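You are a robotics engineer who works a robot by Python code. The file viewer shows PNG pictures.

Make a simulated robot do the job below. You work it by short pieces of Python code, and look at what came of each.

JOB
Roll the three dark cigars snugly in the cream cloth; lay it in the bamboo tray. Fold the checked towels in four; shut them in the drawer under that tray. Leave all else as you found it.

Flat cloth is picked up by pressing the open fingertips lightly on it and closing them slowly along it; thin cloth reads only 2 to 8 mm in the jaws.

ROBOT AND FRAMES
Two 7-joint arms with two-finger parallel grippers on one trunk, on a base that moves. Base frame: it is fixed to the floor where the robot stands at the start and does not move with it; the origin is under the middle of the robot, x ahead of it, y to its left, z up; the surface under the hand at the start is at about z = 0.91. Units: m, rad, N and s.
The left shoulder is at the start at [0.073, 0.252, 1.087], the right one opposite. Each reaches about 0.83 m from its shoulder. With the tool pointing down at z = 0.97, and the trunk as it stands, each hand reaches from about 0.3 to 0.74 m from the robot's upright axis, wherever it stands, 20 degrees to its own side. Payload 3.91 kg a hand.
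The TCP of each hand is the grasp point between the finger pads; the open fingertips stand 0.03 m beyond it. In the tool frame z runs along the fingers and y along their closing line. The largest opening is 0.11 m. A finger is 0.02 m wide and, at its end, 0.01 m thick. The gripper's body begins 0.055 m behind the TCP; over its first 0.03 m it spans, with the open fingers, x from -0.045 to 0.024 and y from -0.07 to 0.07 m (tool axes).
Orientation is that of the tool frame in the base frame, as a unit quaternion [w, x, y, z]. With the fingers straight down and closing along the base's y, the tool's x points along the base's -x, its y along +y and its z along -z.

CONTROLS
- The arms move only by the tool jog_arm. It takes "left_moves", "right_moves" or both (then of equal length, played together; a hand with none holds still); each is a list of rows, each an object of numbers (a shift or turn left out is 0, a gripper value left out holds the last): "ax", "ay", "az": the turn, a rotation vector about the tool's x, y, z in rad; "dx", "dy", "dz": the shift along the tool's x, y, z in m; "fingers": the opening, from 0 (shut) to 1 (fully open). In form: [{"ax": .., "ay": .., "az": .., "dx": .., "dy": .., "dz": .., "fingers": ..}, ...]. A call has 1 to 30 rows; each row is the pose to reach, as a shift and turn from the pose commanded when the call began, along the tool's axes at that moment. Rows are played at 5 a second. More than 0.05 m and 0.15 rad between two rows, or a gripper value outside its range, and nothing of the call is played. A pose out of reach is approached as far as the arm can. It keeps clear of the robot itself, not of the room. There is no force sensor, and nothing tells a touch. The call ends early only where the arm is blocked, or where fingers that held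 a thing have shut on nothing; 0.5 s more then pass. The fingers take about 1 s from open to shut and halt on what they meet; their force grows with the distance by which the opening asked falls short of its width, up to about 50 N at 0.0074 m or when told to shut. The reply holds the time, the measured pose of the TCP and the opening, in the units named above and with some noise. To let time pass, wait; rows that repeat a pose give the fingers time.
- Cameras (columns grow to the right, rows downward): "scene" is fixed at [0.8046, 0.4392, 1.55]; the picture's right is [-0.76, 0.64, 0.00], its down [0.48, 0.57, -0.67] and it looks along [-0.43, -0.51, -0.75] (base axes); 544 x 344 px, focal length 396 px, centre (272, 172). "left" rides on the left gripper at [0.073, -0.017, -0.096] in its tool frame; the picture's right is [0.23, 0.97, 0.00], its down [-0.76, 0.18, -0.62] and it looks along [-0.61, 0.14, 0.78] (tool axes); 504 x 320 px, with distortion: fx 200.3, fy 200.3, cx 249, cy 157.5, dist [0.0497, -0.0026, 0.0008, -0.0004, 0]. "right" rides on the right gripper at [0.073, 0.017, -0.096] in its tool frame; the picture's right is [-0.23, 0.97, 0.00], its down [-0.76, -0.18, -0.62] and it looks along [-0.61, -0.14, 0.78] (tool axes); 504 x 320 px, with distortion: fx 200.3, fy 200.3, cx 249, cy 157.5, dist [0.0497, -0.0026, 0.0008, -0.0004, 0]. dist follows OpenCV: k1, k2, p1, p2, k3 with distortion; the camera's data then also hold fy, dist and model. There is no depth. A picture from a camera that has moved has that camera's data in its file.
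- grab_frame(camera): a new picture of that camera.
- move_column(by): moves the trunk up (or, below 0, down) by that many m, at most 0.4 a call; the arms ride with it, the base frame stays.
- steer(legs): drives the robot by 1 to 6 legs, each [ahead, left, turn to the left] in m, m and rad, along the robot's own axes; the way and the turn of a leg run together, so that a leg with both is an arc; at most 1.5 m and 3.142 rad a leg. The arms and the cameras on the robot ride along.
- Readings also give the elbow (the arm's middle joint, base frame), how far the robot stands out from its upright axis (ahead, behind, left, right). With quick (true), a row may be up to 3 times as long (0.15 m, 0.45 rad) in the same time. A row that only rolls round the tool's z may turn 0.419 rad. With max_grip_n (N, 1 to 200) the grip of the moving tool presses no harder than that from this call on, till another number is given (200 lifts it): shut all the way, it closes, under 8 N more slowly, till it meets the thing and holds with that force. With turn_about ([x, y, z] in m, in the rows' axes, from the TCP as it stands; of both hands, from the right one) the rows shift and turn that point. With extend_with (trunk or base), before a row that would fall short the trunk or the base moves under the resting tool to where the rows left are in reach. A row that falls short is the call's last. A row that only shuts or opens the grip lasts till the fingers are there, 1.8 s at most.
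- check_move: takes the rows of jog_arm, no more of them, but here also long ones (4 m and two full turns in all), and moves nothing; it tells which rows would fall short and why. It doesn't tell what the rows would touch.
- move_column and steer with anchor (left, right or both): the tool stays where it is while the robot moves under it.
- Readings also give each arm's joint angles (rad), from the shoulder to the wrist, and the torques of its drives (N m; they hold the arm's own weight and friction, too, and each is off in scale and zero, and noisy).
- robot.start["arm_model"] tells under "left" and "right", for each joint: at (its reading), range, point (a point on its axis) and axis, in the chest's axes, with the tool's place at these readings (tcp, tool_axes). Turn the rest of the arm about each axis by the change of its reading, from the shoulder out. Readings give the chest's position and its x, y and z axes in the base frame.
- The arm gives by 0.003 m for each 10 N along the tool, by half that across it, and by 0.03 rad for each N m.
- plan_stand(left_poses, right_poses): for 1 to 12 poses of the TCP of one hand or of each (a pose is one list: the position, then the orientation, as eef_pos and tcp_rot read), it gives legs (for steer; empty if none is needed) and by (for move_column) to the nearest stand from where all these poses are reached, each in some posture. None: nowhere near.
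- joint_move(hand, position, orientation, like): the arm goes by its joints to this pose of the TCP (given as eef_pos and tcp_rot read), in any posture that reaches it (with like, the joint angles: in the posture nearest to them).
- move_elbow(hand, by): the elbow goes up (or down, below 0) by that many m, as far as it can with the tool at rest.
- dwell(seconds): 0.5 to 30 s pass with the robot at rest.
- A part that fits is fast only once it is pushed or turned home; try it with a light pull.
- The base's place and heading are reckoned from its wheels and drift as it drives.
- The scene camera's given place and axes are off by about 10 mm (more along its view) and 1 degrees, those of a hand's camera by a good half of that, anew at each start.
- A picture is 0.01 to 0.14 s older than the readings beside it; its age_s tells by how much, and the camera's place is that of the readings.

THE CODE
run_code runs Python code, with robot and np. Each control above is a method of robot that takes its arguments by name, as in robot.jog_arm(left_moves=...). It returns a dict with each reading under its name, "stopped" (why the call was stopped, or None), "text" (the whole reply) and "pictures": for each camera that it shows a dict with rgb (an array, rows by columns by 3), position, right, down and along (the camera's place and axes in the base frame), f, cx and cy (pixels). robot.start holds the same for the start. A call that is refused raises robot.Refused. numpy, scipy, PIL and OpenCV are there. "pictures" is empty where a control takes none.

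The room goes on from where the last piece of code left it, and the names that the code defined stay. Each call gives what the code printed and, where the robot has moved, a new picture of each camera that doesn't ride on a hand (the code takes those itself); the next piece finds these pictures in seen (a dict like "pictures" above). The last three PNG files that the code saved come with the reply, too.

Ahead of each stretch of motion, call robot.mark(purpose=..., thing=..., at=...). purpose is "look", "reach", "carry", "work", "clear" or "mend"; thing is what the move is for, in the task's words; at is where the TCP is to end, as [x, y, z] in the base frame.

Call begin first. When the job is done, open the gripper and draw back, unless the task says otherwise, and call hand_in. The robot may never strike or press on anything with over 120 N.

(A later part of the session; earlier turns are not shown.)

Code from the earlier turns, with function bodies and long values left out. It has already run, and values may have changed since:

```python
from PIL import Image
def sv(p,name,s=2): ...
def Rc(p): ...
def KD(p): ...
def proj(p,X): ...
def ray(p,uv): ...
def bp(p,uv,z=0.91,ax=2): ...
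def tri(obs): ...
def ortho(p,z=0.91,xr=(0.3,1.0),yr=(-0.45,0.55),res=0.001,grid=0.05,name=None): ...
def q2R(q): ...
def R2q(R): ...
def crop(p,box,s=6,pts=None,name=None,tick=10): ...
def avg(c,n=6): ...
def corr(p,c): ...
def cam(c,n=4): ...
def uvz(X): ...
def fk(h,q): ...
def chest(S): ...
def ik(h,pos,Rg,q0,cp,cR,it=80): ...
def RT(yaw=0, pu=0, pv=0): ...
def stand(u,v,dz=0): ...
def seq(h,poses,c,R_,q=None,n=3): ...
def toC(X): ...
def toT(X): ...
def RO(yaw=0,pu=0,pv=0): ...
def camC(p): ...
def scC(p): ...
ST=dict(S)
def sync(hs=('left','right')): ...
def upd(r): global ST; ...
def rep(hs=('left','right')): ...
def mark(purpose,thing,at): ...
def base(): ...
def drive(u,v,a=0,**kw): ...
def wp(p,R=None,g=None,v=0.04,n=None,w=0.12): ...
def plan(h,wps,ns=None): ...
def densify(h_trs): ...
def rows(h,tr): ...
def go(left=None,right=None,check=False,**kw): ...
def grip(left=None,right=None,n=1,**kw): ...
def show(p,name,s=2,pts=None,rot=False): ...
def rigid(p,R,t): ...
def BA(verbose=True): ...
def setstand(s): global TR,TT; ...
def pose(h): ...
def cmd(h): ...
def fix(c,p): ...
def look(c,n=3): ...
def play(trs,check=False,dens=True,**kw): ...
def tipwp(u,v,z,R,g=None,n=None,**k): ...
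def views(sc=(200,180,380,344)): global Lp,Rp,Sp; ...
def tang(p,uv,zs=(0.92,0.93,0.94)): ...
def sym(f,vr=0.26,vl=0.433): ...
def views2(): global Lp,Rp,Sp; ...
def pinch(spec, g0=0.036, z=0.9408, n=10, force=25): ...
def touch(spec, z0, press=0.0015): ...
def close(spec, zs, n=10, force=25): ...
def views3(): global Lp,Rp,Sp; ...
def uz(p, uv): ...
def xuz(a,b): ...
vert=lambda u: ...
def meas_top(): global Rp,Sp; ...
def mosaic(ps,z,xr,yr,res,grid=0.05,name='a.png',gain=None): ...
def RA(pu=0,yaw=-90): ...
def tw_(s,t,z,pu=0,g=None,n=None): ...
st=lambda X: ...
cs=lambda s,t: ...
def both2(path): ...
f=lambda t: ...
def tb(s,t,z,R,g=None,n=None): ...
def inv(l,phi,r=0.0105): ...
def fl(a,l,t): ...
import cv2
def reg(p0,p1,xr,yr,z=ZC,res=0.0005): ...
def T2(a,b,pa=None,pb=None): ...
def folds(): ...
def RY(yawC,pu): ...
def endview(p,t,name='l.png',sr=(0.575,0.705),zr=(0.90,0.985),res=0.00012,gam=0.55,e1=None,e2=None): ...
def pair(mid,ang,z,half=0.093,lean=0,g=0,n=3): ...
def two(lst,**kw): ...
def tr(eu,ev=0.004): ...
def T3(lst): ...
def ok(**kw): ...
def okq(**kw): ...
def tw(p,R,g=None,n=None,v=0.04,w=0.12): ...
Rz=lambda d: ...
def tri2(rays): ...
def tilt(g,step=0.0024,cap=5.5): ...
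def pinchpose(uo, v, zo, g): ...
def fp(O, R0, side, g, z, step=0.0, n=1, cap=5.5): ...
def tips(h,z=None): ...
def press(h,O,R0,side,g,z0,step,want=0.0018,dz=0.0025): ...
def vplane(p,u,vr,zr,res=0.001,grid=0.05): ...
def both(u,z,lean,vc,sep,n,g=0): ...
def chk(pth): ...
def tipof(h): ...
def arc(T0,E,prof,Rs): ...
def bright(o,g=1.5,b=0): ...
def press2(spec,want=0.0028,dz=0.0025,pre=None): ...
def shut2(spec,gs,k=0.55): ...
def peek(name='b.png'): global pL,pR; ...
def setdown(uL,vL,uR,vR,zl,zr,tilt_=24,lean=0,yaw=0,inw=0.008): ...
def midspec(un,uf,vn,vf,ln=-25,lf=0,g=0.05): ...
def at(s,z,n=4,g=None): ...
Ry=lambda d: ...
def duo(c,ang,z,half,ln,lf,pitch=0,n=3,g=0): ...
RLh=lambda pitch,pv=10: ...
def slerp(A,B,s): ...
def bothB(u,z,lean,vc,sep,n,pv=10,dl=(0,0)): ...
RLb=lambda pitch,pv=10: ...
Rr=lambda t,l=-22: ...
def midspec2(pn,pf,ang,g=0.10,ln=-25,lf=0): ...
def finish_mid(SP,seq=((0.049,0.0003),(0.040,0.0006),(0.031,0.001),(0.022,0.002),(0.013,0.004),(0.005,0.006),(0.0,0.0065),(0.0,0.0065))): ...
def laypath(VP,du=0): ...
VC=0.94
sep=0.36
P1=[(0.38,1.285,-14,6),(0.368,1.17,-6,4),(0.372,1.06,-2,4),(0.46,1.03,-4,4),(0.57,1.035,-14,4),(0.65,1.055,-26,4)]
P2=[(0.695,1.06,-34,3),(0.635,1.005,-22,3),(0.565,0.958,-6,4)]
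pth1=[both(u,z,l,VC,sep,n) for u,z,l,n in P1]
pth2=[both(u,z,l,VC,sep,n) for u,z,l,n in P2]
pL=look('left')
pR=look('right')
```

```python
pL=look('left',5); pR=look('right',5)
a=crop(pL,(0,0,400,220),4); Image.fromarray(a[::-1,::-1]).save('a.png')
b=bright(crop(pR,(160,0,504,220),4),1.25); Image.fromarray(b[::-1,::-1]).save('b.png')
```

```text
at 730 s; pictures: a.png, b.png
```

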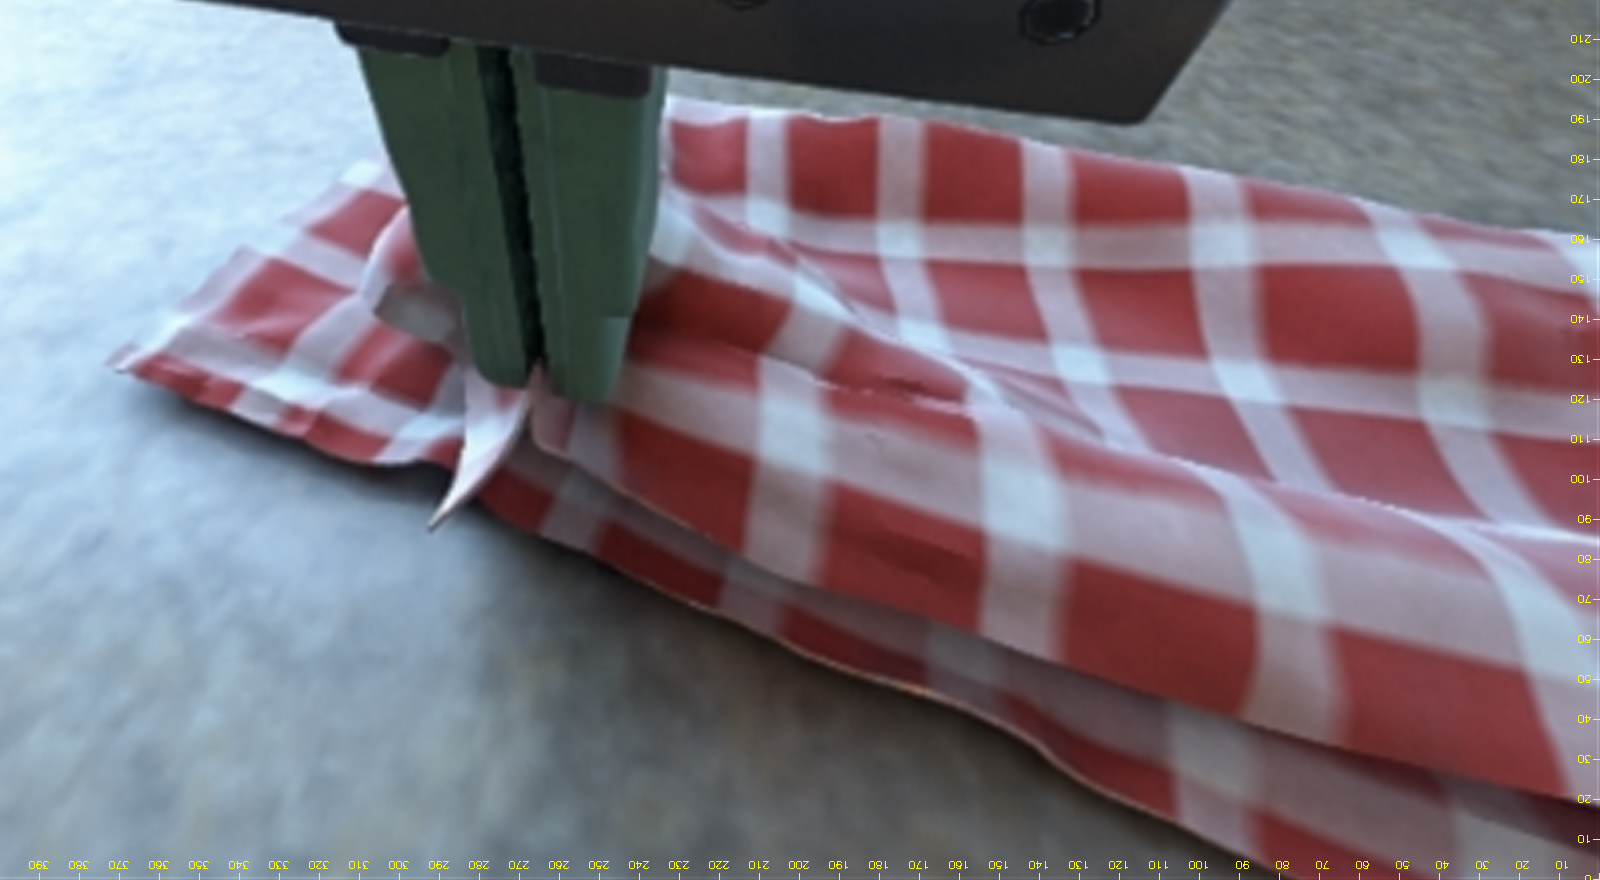

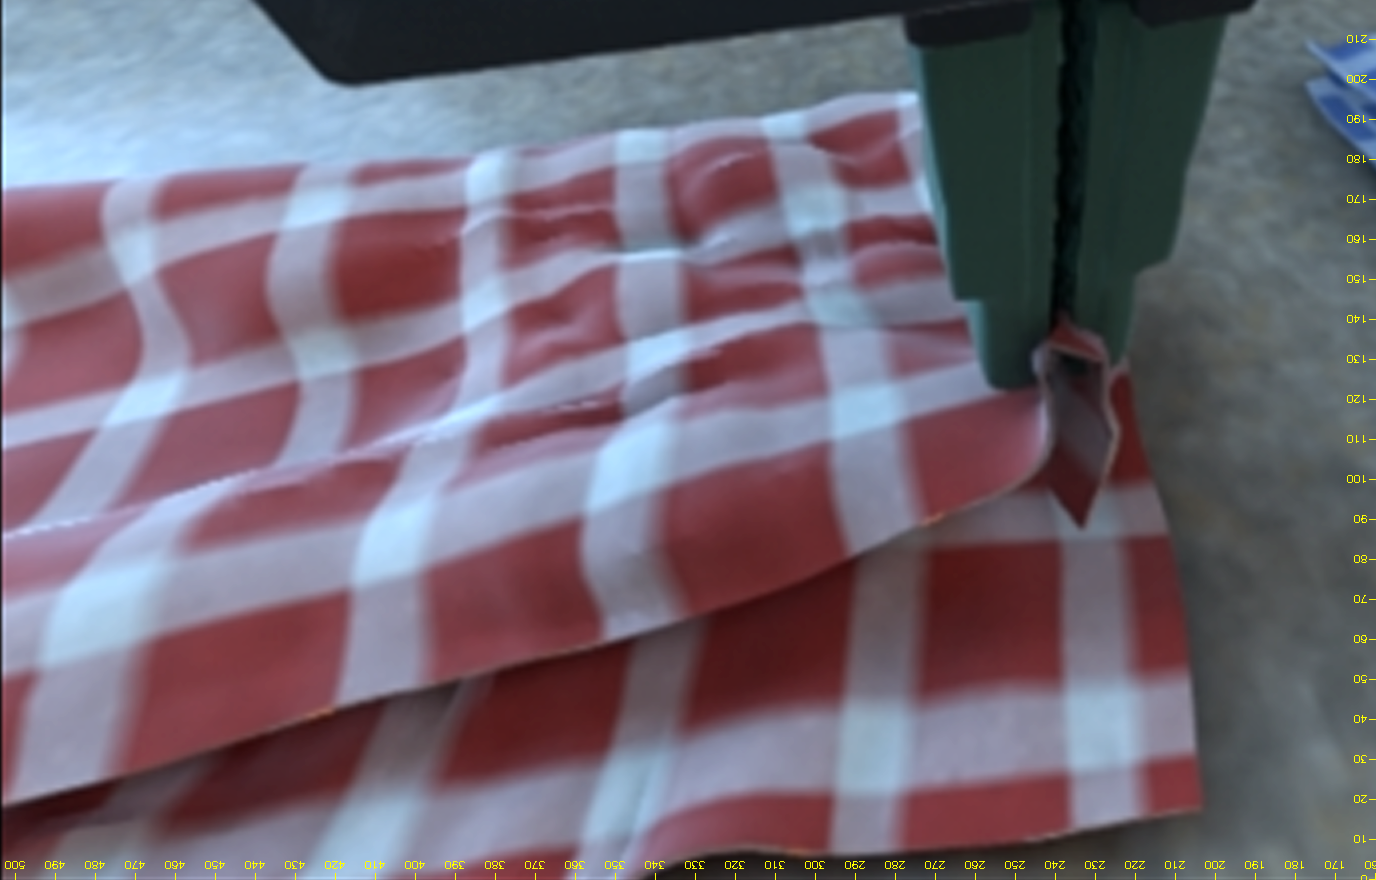

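```python
cLo=np.array([0.532,0.987]); ang=-8.2
nn=Rz(ang)[:2,0]; ee=Rz(ang)[:2,1]
def bothR(s,z,lean,n,sep=0.36,dl=0,g=0):
    c=cLo+s*nn; R=Rz(ang)@RO(0,lean,0)
    return tw([*(c+ee*sep/2+dl*nn),z],R,g,n=n),tw([*(c-ee*sep/2),z],R,g,n=n)
pth=[bothR(0.10,1.03,-22,4),bothR(0.155,1.05,-32,3),bothR(0.10,1.005,-20,3),bothR(0.04,0.962,-6,4)]
print([np.round(a['p'],3) for a,b in pth]); print(chk(pth))
```

```text
[array([0.646, 1.152, 1.058]), array([0.695, 1.145, 1.075]), array([0.646, 1.152, 1.033]), array([0.594, 1.16 , 0.992])]
OK
at 730 s; pictures: scene
```

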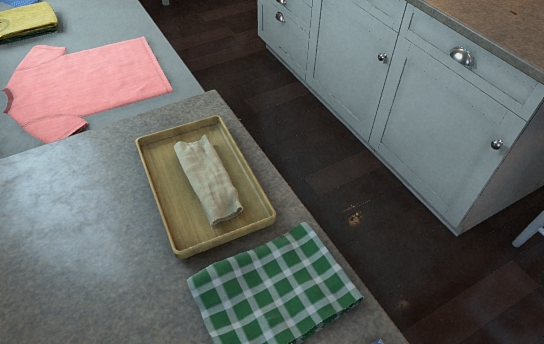

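```python
mark('work','red checked towel (first fold)',[0.597,1.16,0.962])
go(left=[a for a,b in pth],right=[b for a,b in pth])
print(ST['left_finger_gap'],ST['right_finger_gap'])
def two(name='b.png'):
    global pL,pR
    pL=look('left'); pR=look('right')
    Image.fromarray(np.concatenate([np.asarray(pL['rgb'])[::-1,::-1],bright(np.asarray(pR['rgb']),1.3)[::-1,::-1]],1).astype(np.uint8)).resize((1814,576),Image.BICUBIC).save(name)
two()
mosaic([pL,pR],0.914,(0.44,0.80),(0.66,1.29),0.0007,0.05,'a.png',gain=[1,1.3])
```

```text
0.0023 0.0023
at 734 s; pictures: scene, b.png, a.png
```

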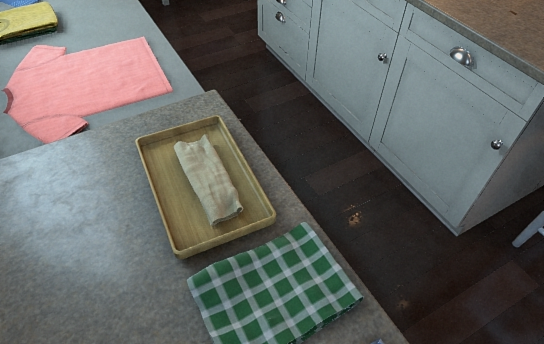

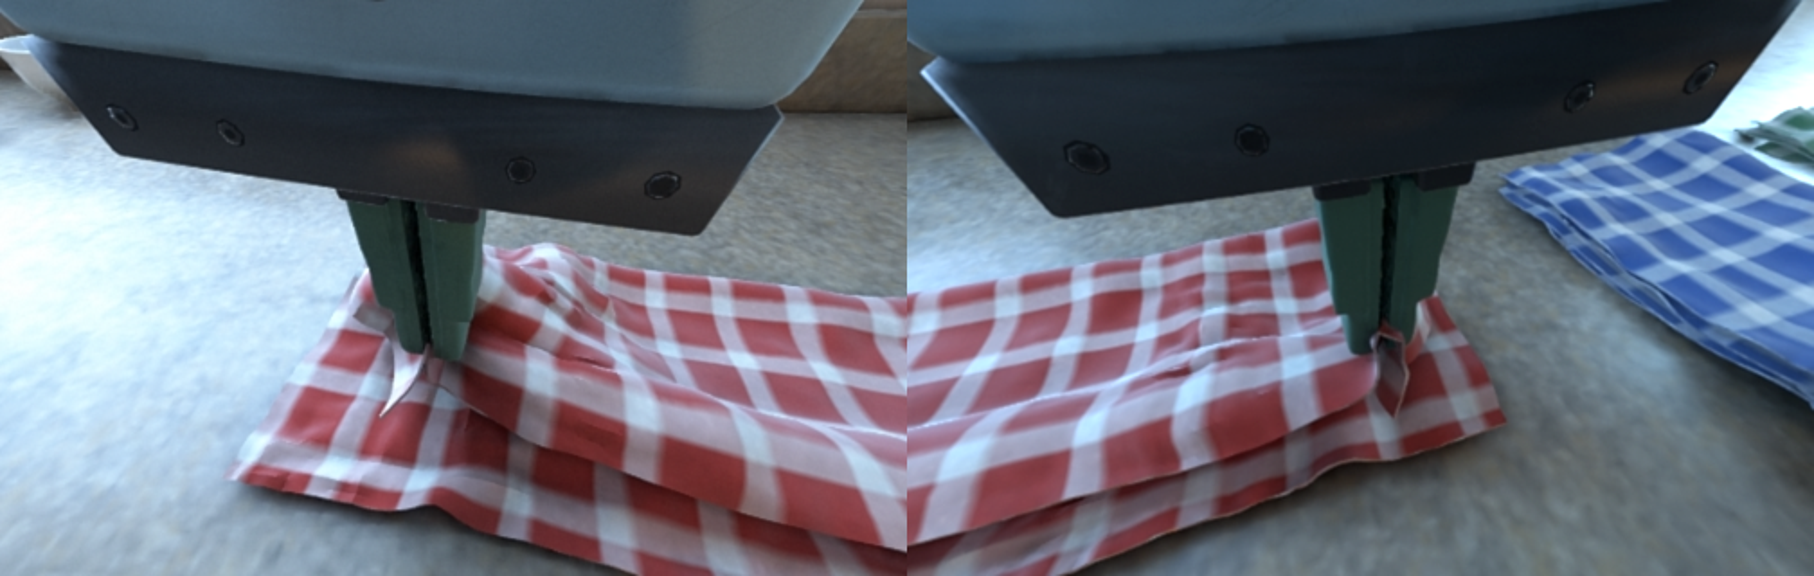

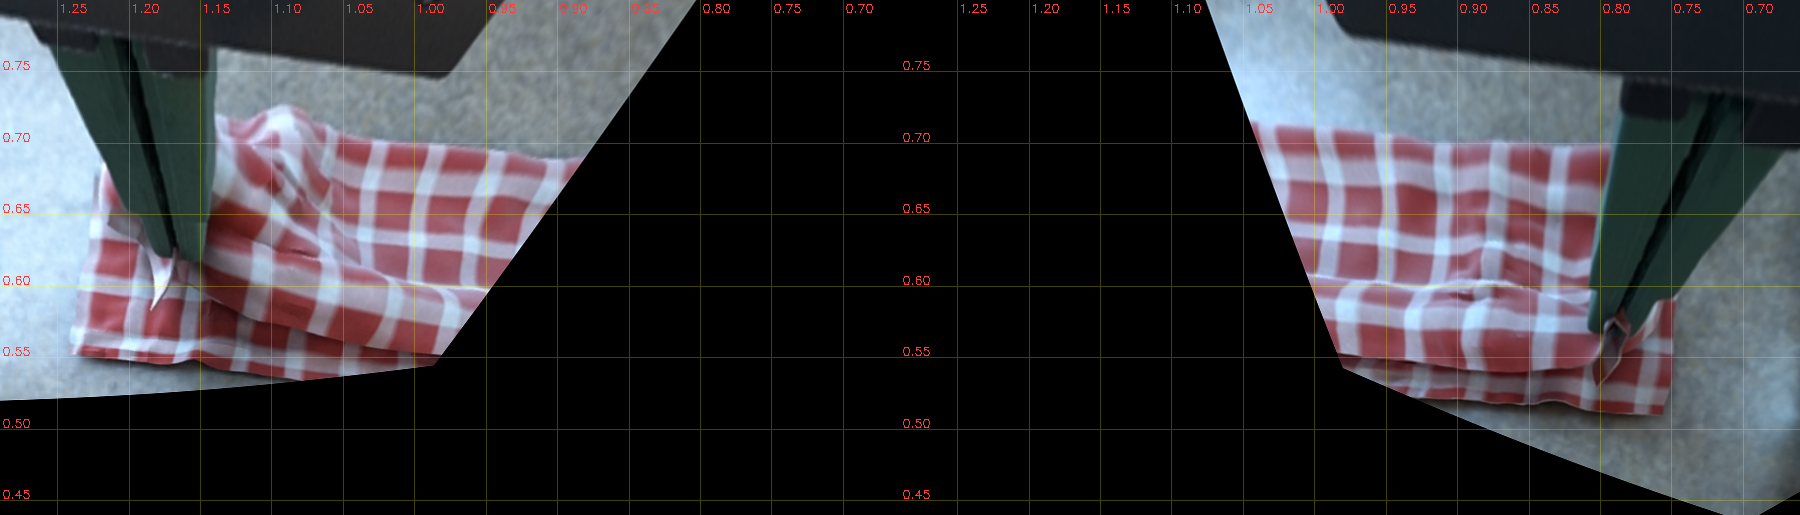

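```python
cLo=np.array([0.5305,0.998]); ang=-4.8
nn=Rz(ang)[:2,0]; ee=Rz(ang)[:2,1]
qL=cLo+0.019*nn+0.181*ee; qR=cLo+0.015*nn-0.181*ee
W=setdown(qL[0],qL[1],qR[0],qR[1],0.913,0.9155,tilt_=28,lean=-4,yaw=ang,inw=0.008)
print(qL,qR,okq(**W))
mark('work','red checked towel (first fold)',[qL[0],qL[1],0.915])
go(left=W['left'][:1],right=W['right'][:1])
two(); mosaic([pL,pR],0.914,(0.44,0.80),(0.66,1.29),0.0007,0.05,'a.png',gain=[1,1.3])
```

```text
[0.5646 1.1768] [0.5303 0.8164] OK
at 735 s; pictures: scene, b.png, a.png
```

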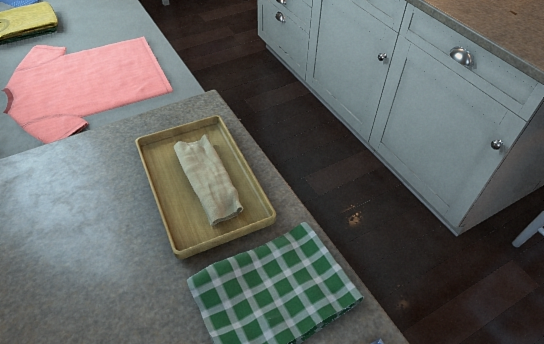

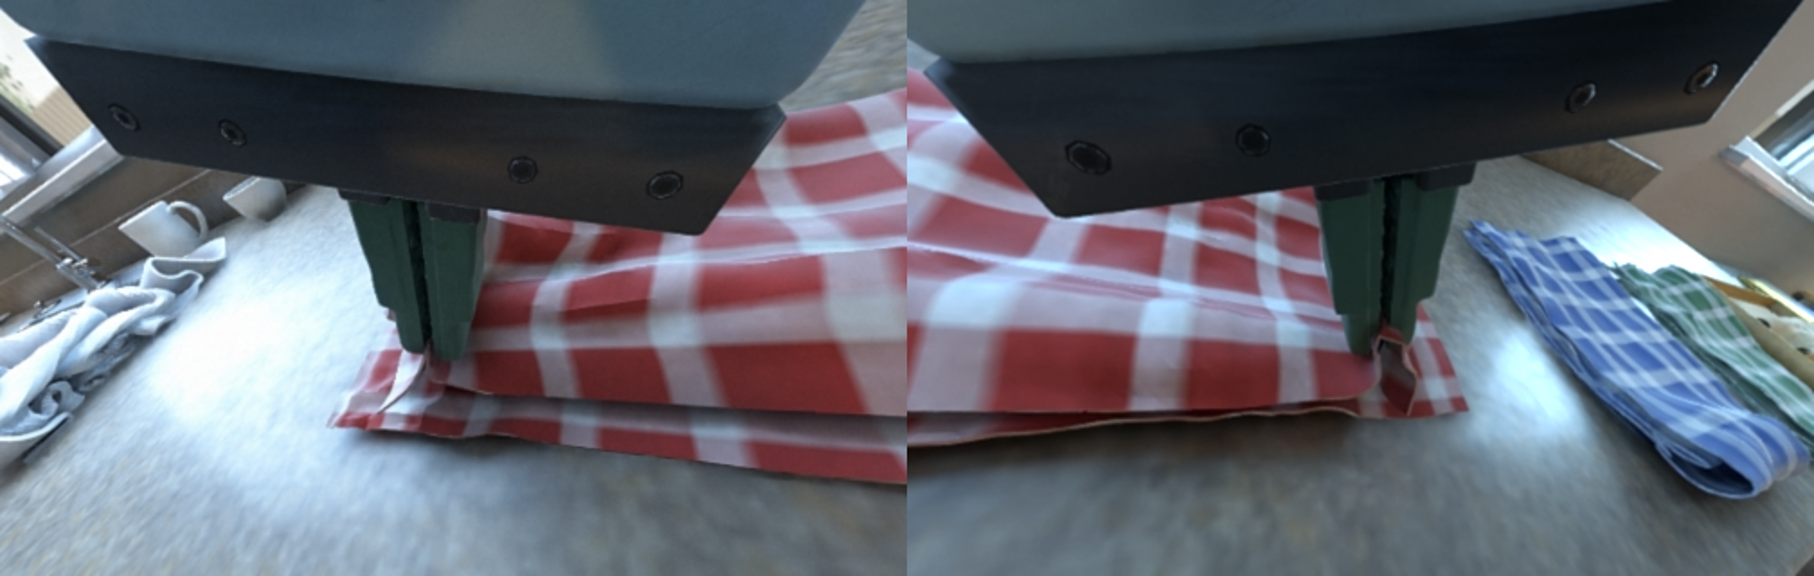

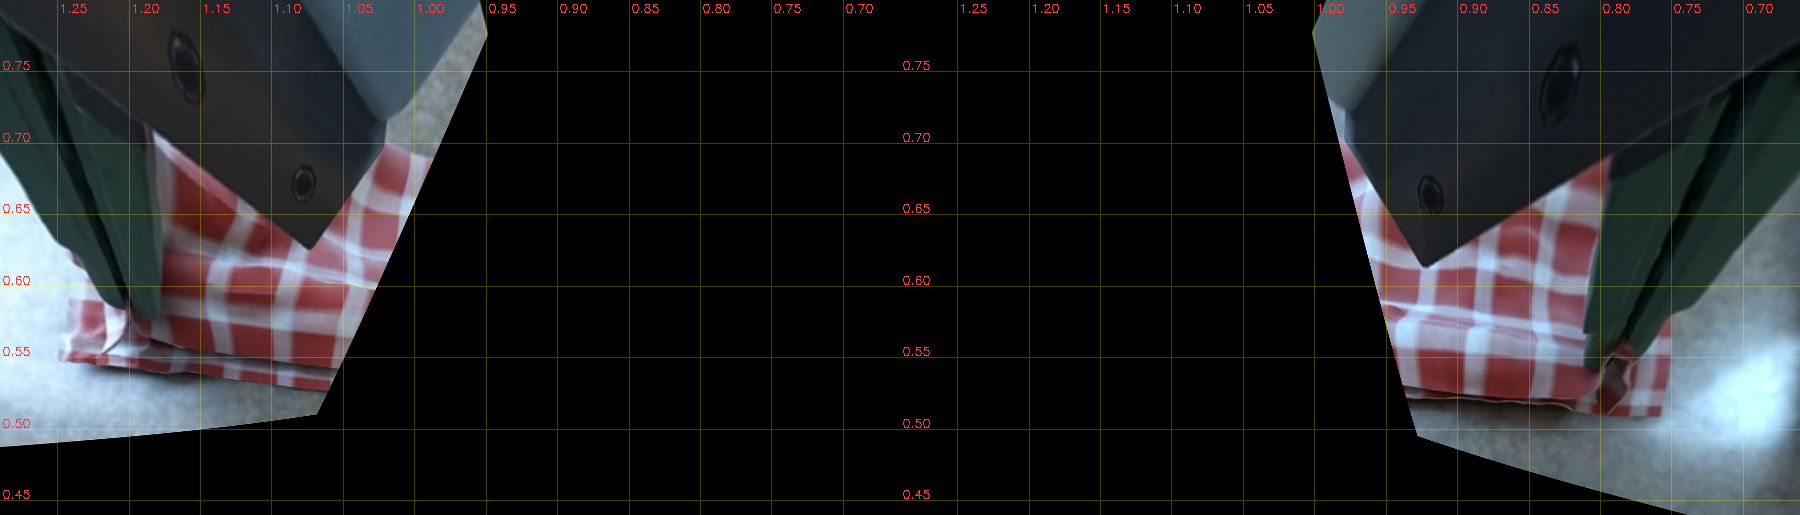

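```python
pL=look('left',8)
a=crop(pL,(360,40,504,230),7)[::-1,::-1]; Image.fromarray(a).save('a.png')
print(bp(pL,[[470,130],[400,175],[490,90]],0.92))
```

```text
[[0.7167 1.8815 0.92  ]
 [0.8487 1.7259 0.92  ]
 [0.587  1.6831 0.92  ]]
at 735 s; pictures: a.png
```

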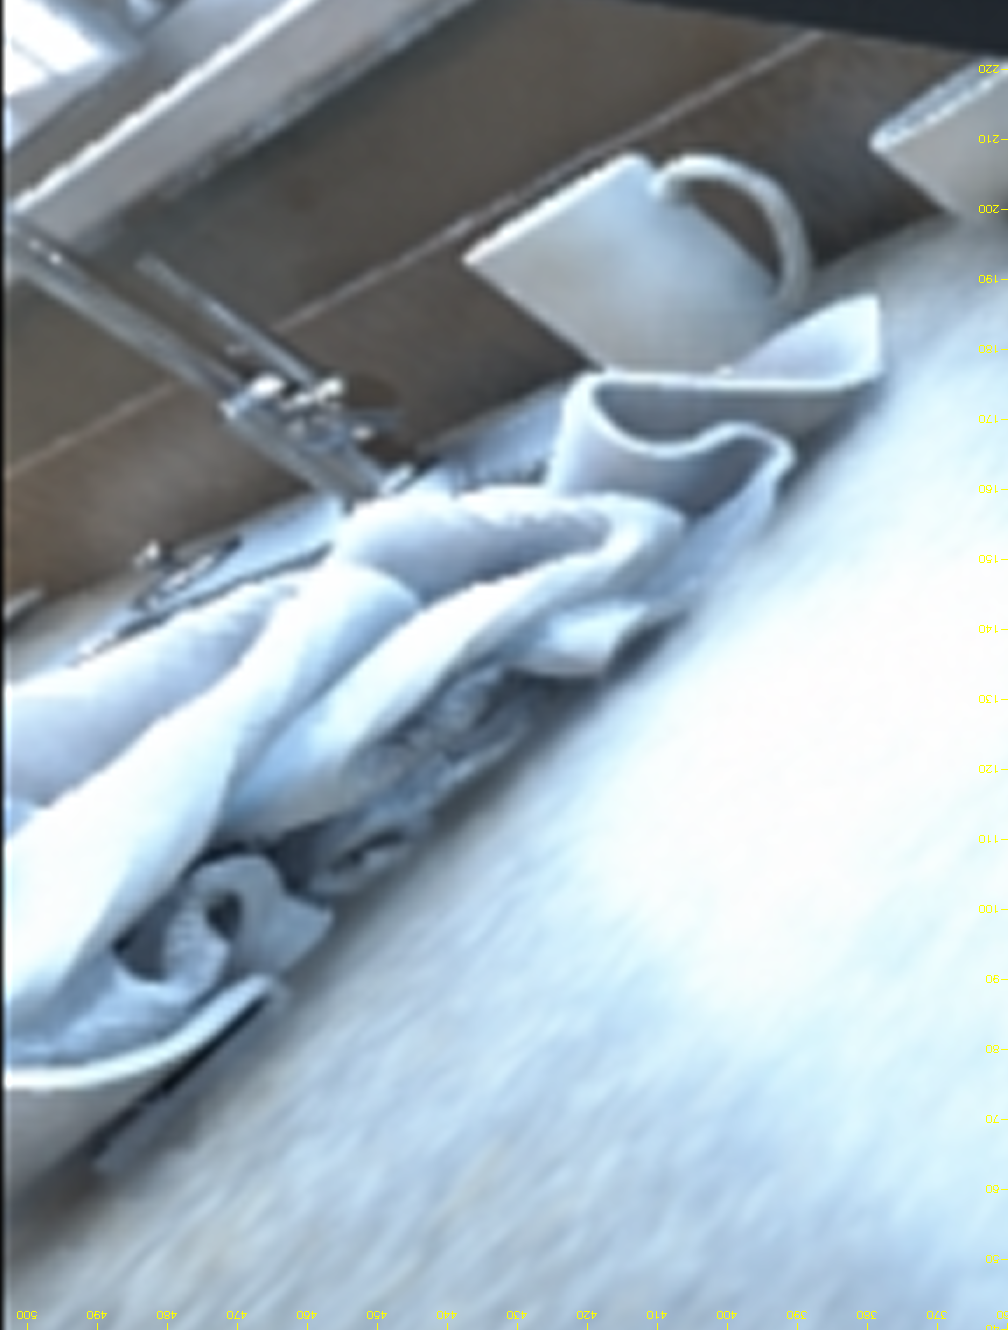

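```python
qL=qL+np.array([-0.003,0.003]); qR=qR+np.array([0.0,0.003])
W=setdown(qL[0],qL[1],qR[0],qR[1],0.913,0.9155,tilt_=28,lean=-4,yaw=ang,inw=0.008)
go(left=W['left'][1:],right=W['right'][1:])
for h in ('left','right'): print(h,(pose(h)[0]-cmd(h)[0])*1000, ST[h+'_finger_gap'])
two()
```

```text
left [-0.3553 -0.5197  1.739 ] 0.0023
right [-0.2487  0.7065  1.5009] 0.0023
at 737 s; pictures: scene, b.png
```

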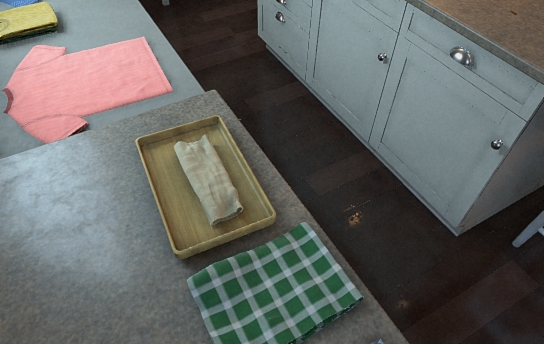

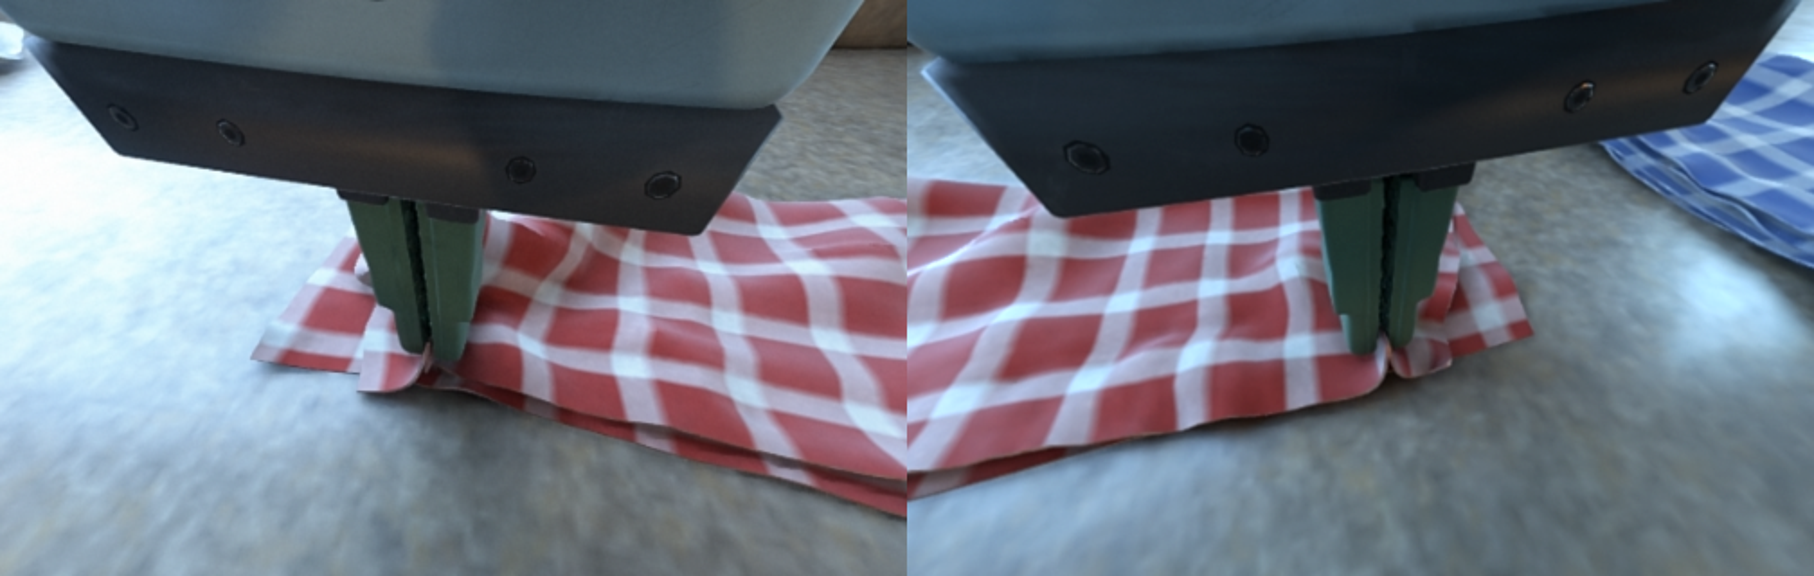

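```python
mark('clear','red checked towel',[0.56,1.19,0.96])
Wo={}
for h,sd,z in (('left',1,0.9148),('right',-1,0.9165)):
    t=tipof(h); R=Rz(ang)@RO(0,-4,0); O=t[:2]
    Wo[h]=[fp(O+sd*ee*1.15*g,R,sd,g,z,0.0008) for g in (0.008,0.014,0.020,0.026,0.032,0.038,0.043)]
    Wo[h]+=[fp(O+sd*ee*1.15*0.043,R,sd,0.043,z+0.012,0.0,n=1),fp(O+sd*ee*0.03,R,sd,0.05,z+0.07,0.0,n=3)]
go(**Wo)
two(); mosaic([pL,pR],0.914,(0.44,0.80),(0.66,1.29),0.0007,0.05,'a.png',gain=[1,1.3])
```

```text
at 740 s; pictures: scene, b.png, a.png
```

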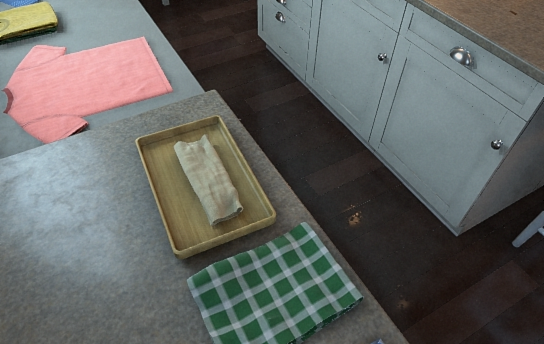

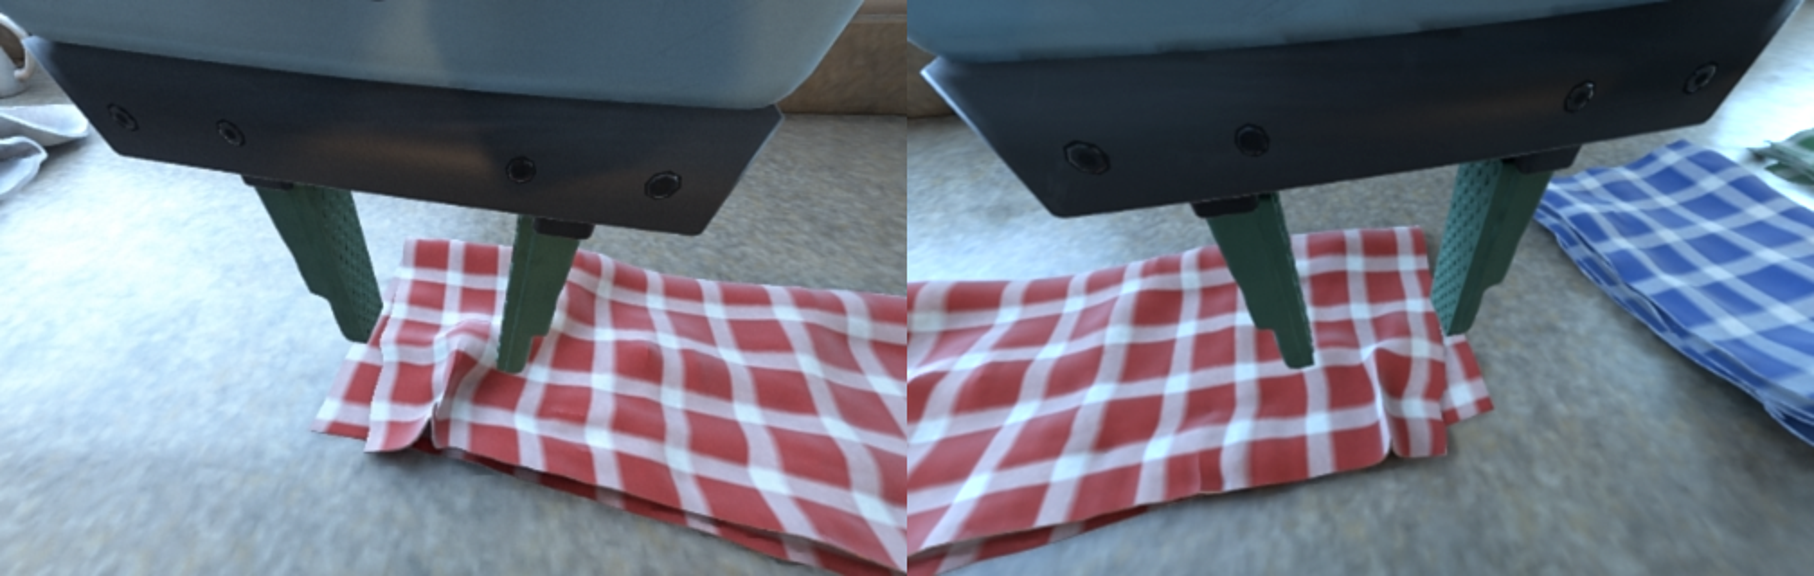

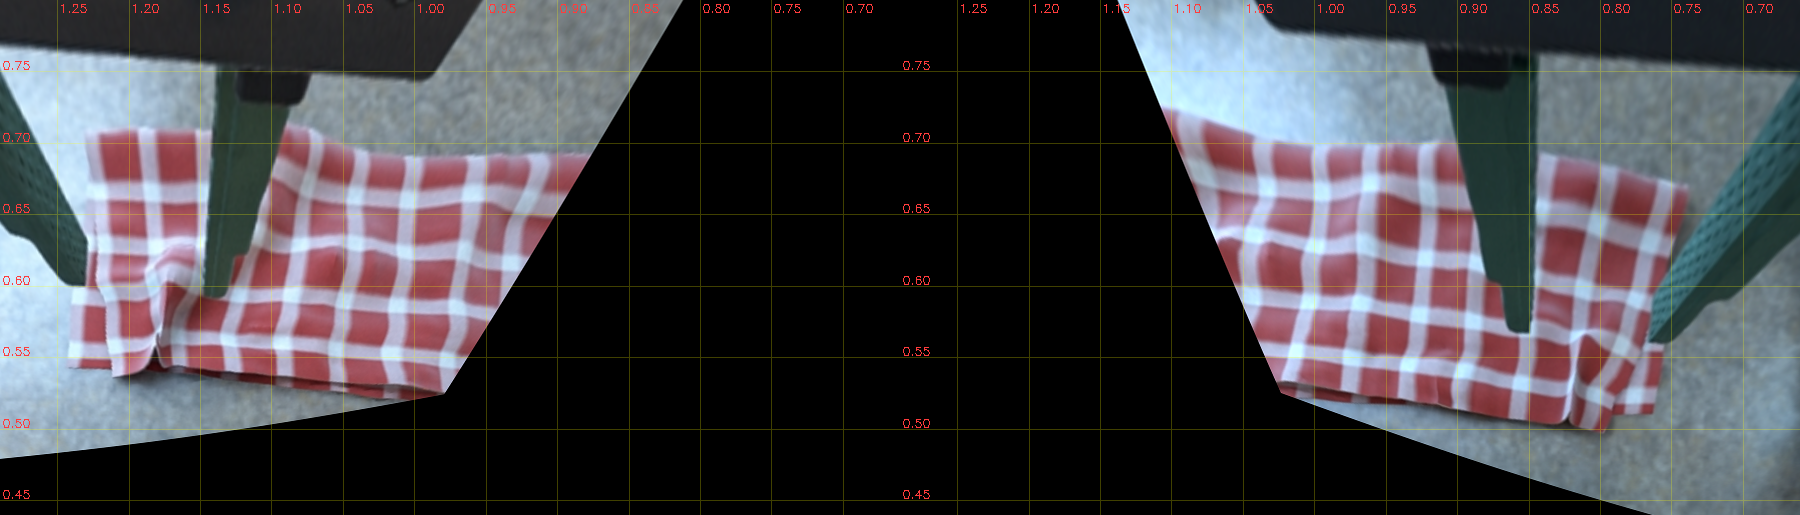

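```python
mark('work','red checked towel (smooth the corners)',[0.556,1.2,0.914])
R0=Rz(ang)@RO(0,-3,0)
SP={'left':dict(O=np.array([0.557,1.196]),R=R0,side=1,g=0.042,z=0.913,step=0.002),'right':dict(O=np.array([0.520,0.810]),R=R0,side=-1,g=0.042,z=0.9145,step=0.002)}
go(left=[at(SP['left'],0.935,3)],right=[at(SP['right'],0.935,3)])
press2(SP,want=0.0018,dz=0.0015)
print({h:SP[h]['z'] for h in SP})
peek()
```

```text
left z 0.9130 give -0.9
right z 0.9145 give -0.0
left z 0.9115 give -0.3
right z 0.9130 give 1.3
left z 0.9100 give 0.2
left z 0.9085 give 1.2
{'left': np.float64(0.9079114742786314), 'right': np.float64(0.9124733668159912)}
at 744 s; pictures: scene, b.png
```

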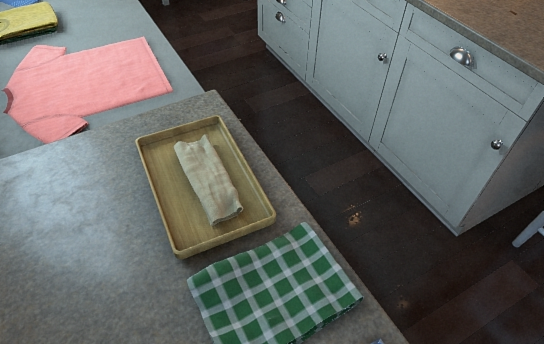

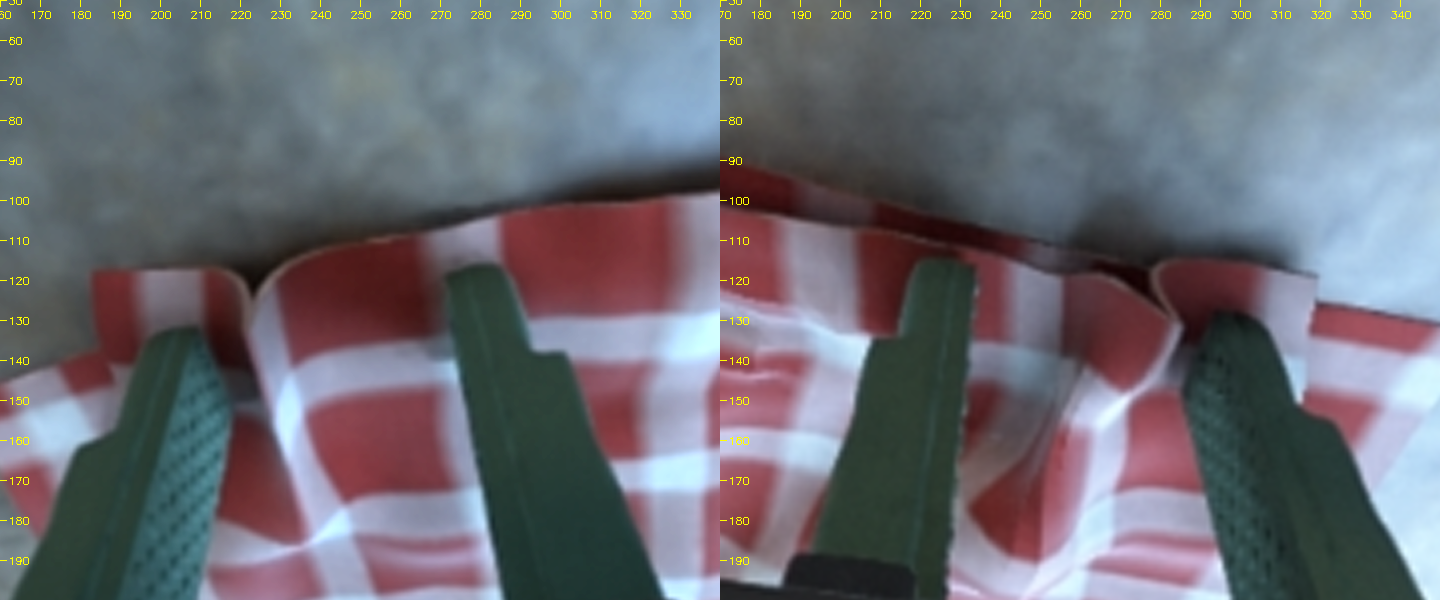

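```python
Wo={}
for h,dv in (('left',np.array([0.004,0.028])),('right',np.array([0.005,-0.030]))):
    s=SP[h]; Wo[h]=[fp(s['O']+dv*k,s['R'],s['side'],s['g']+0.028*k,s['z'],s['step']) for k in np.linspace(0,1,7)[1:]]
go(**Wo)
peek('c.png')
mark('clear','red checked towel',[0.56,1.15,1.0])
Wo={}
for h,dv in (('left',np.array([0.004,0.028])),('right',np.array([0.005,-0.030]))):
    s=SP[h]; Wo[h]=[fp(s['O']+dv,s['R'],s['side'],0.07,s['z']+0.015,s['step'],n=1),fp(s['O']+dv*0.3,s['R'],s['side'],0.08,0.995,0,n=3)]
go(**Wo)
two(); mosaic([pL,pR],0.914,(0.44,0.80),(0.66,1.29),0.0007,0.05,'a.png',gain=[1,1.3])
```

```text
at 747 s; pictures: scene, c.png, b.png, a.png
```

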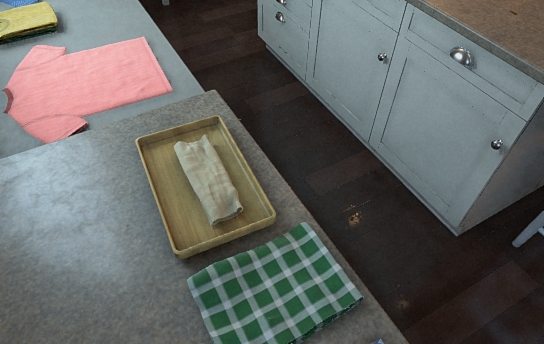

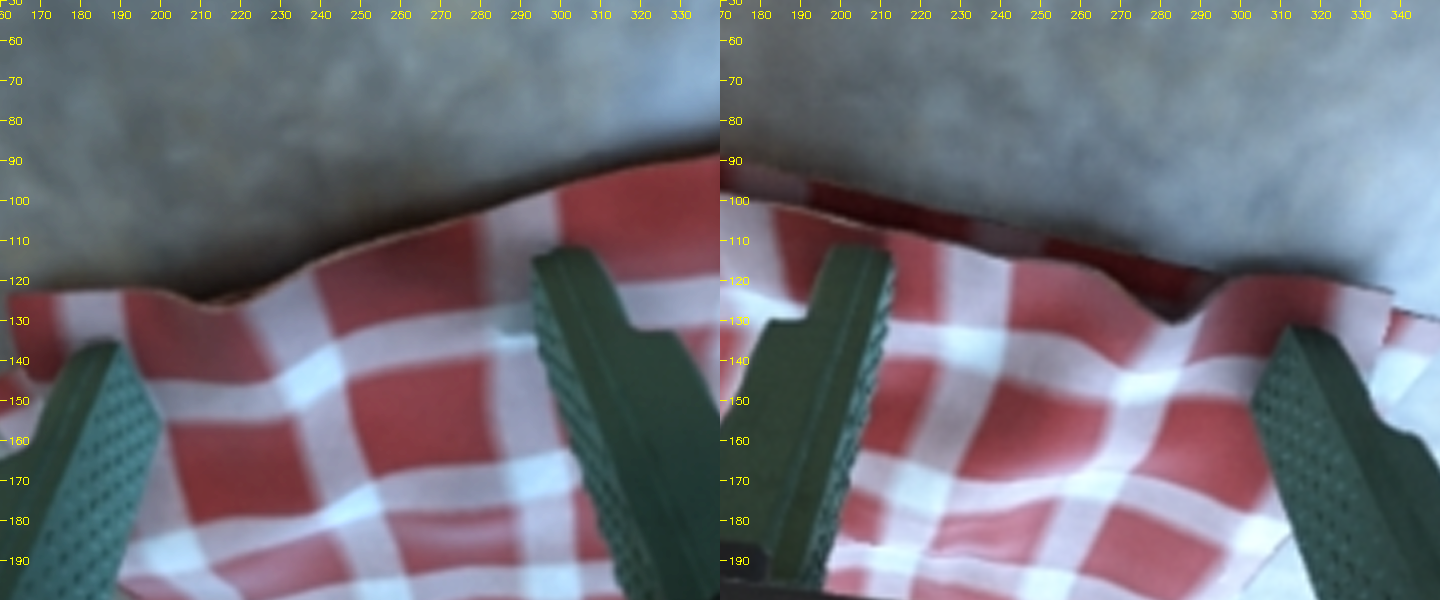

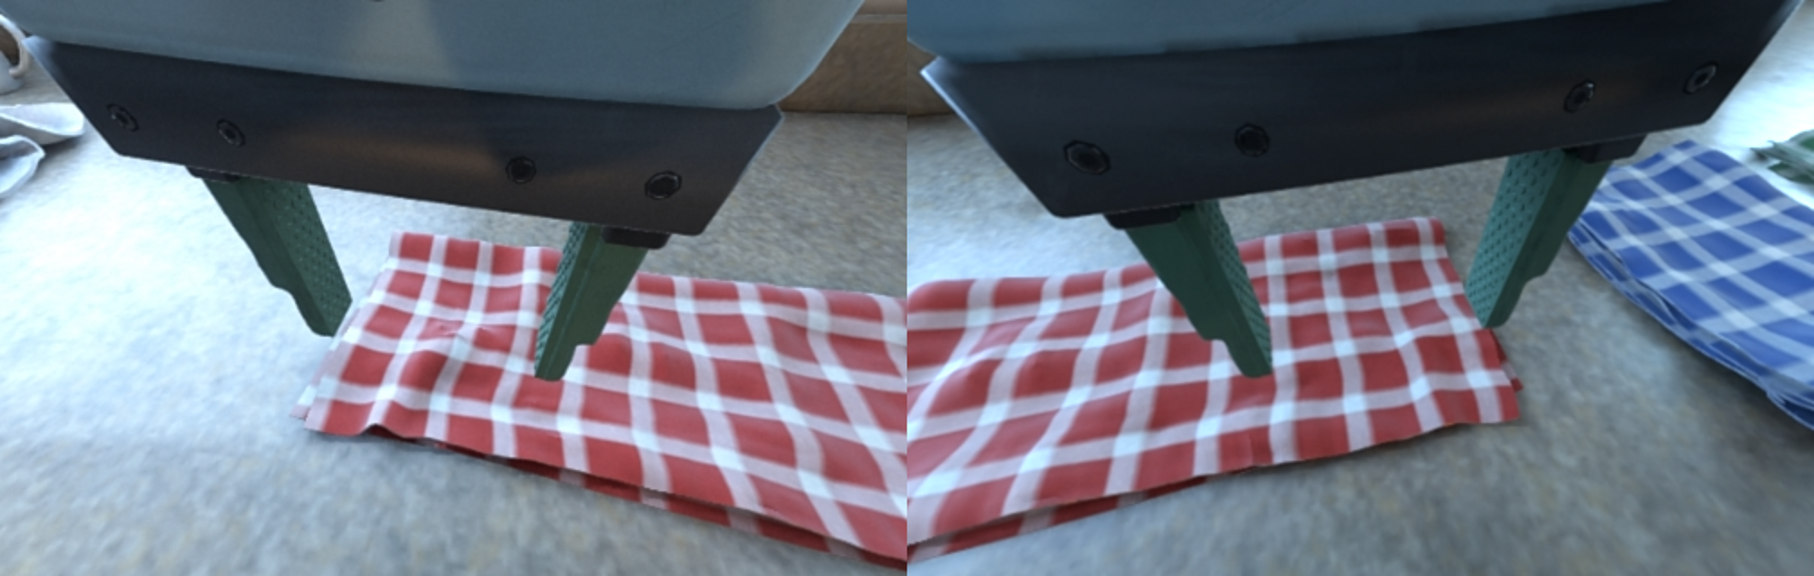

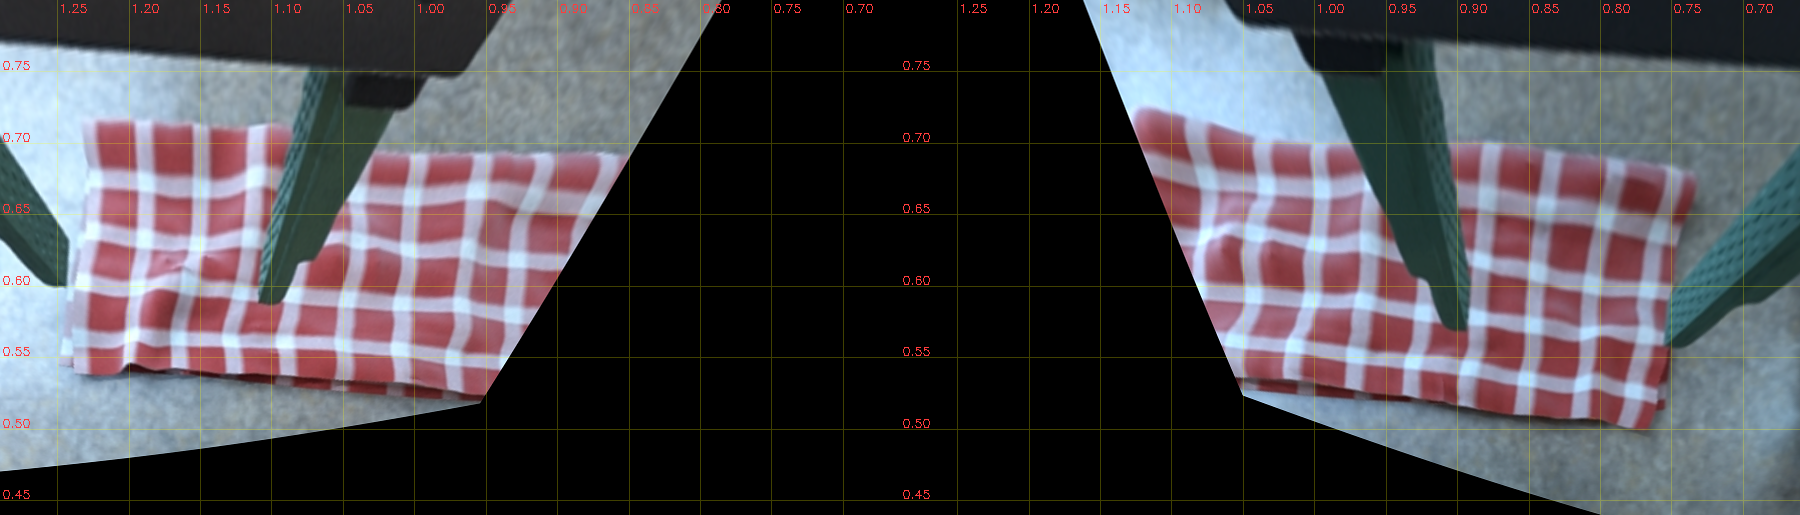

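```python
pS=look('scene',5)
q=dict(pS); q['rgb']=np.clip(255*(np.asarray(pS['rgb'])/255.)**0.6,0,255)
ortho(q,0.0,(-1.4,0.5),(-1.2,0.9),0.002,0.1,'a.png')
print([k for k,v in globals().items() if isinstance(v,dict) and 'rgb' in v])
print(ST['text'])
```

```text
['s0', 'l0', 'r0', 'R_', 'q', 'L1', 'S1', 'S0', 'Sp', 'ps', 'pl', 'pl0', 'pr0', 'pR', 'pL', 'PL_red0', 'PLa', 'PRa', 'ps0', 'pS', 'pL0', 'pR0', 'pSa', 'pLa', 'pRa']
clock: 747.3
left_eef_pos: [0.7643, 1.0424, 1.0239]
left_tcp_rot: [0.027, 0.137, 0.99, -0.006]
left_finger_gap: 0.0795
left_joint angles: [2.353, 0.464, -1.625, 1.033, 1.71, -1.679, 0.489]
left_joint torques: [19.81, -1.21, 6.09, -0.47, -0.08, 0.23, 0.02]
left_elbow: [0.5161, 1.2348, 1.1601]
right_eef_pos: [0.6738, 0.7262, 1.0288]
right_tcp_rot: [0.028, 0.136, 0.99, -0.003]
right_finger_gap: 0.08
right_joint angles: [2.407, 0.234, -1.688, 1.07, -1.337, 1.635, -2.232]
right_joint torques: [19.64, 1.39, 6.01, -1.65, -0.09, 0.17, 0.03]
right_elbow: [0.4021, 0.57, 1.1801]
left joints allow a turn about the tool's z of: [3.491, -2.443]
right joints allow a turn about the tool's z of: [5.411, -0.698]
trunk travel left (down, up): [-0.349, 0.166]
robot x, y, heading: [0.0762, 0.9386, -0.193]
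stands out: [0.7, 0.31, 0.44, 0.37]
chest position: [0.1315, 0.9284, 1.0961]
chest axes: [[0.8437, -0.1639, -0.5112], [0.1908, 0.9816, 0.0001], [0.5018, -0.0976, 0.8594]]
at 747 s; pictures: a.png
```

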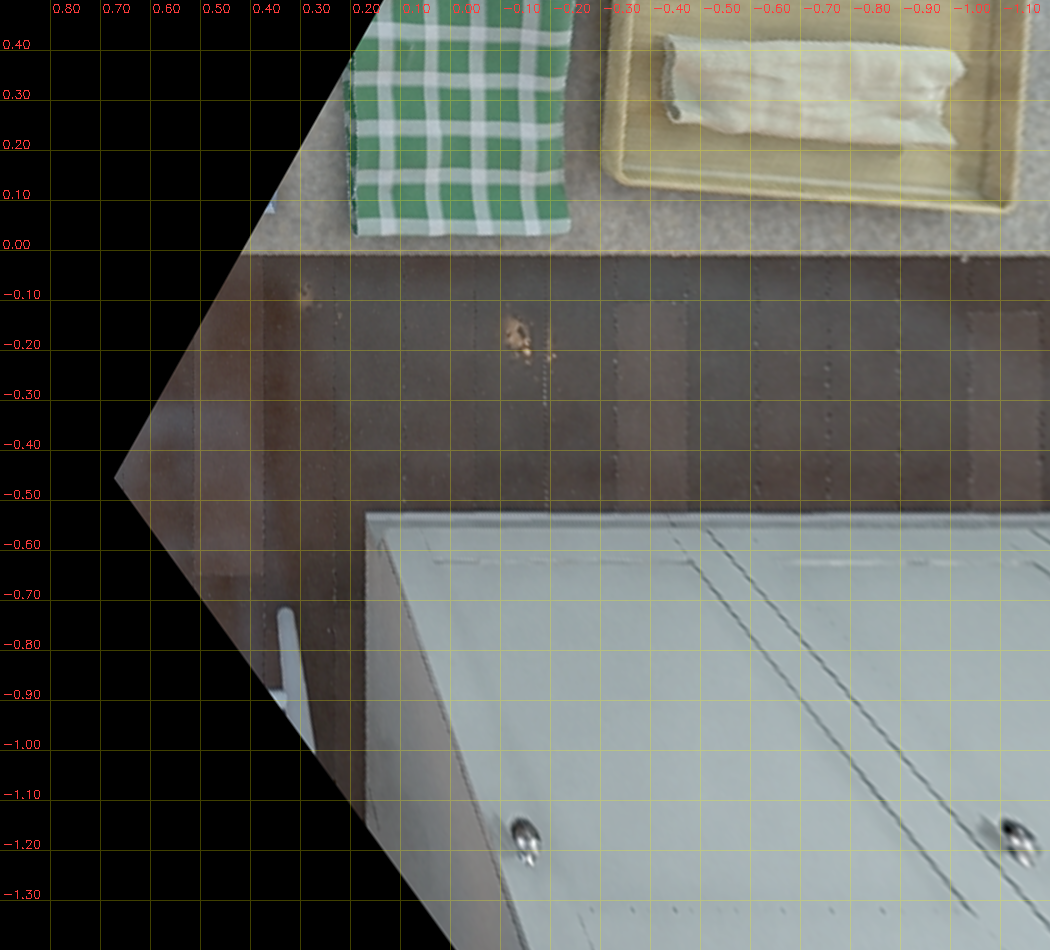

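```python
names=['l0','r0','R_','L1','pl','pl0','pr0','PL_red0','PLa','PRa','pL0','pR0','pLa','pRa']
ims=[]
for n_ in names:
    p=globals()[n_]; im=cv2.resize(np.asarray(p['rgb']).astype(np.uint8),(378,240)); im=np.ascontiguousarray(im[::-1,::-1]); cv2.putText(im,n_,(5,20),0,0.7,(255,0,0),2); ims.append(im)
ims.append(ims[0]*0)
Image.fromarray(np.concatenate([np.concatenate(ims[i:i+5],1) for i in (0,5,10)],0)).save('a.png')
```

```text
at 747 s; pictures: a.png
```

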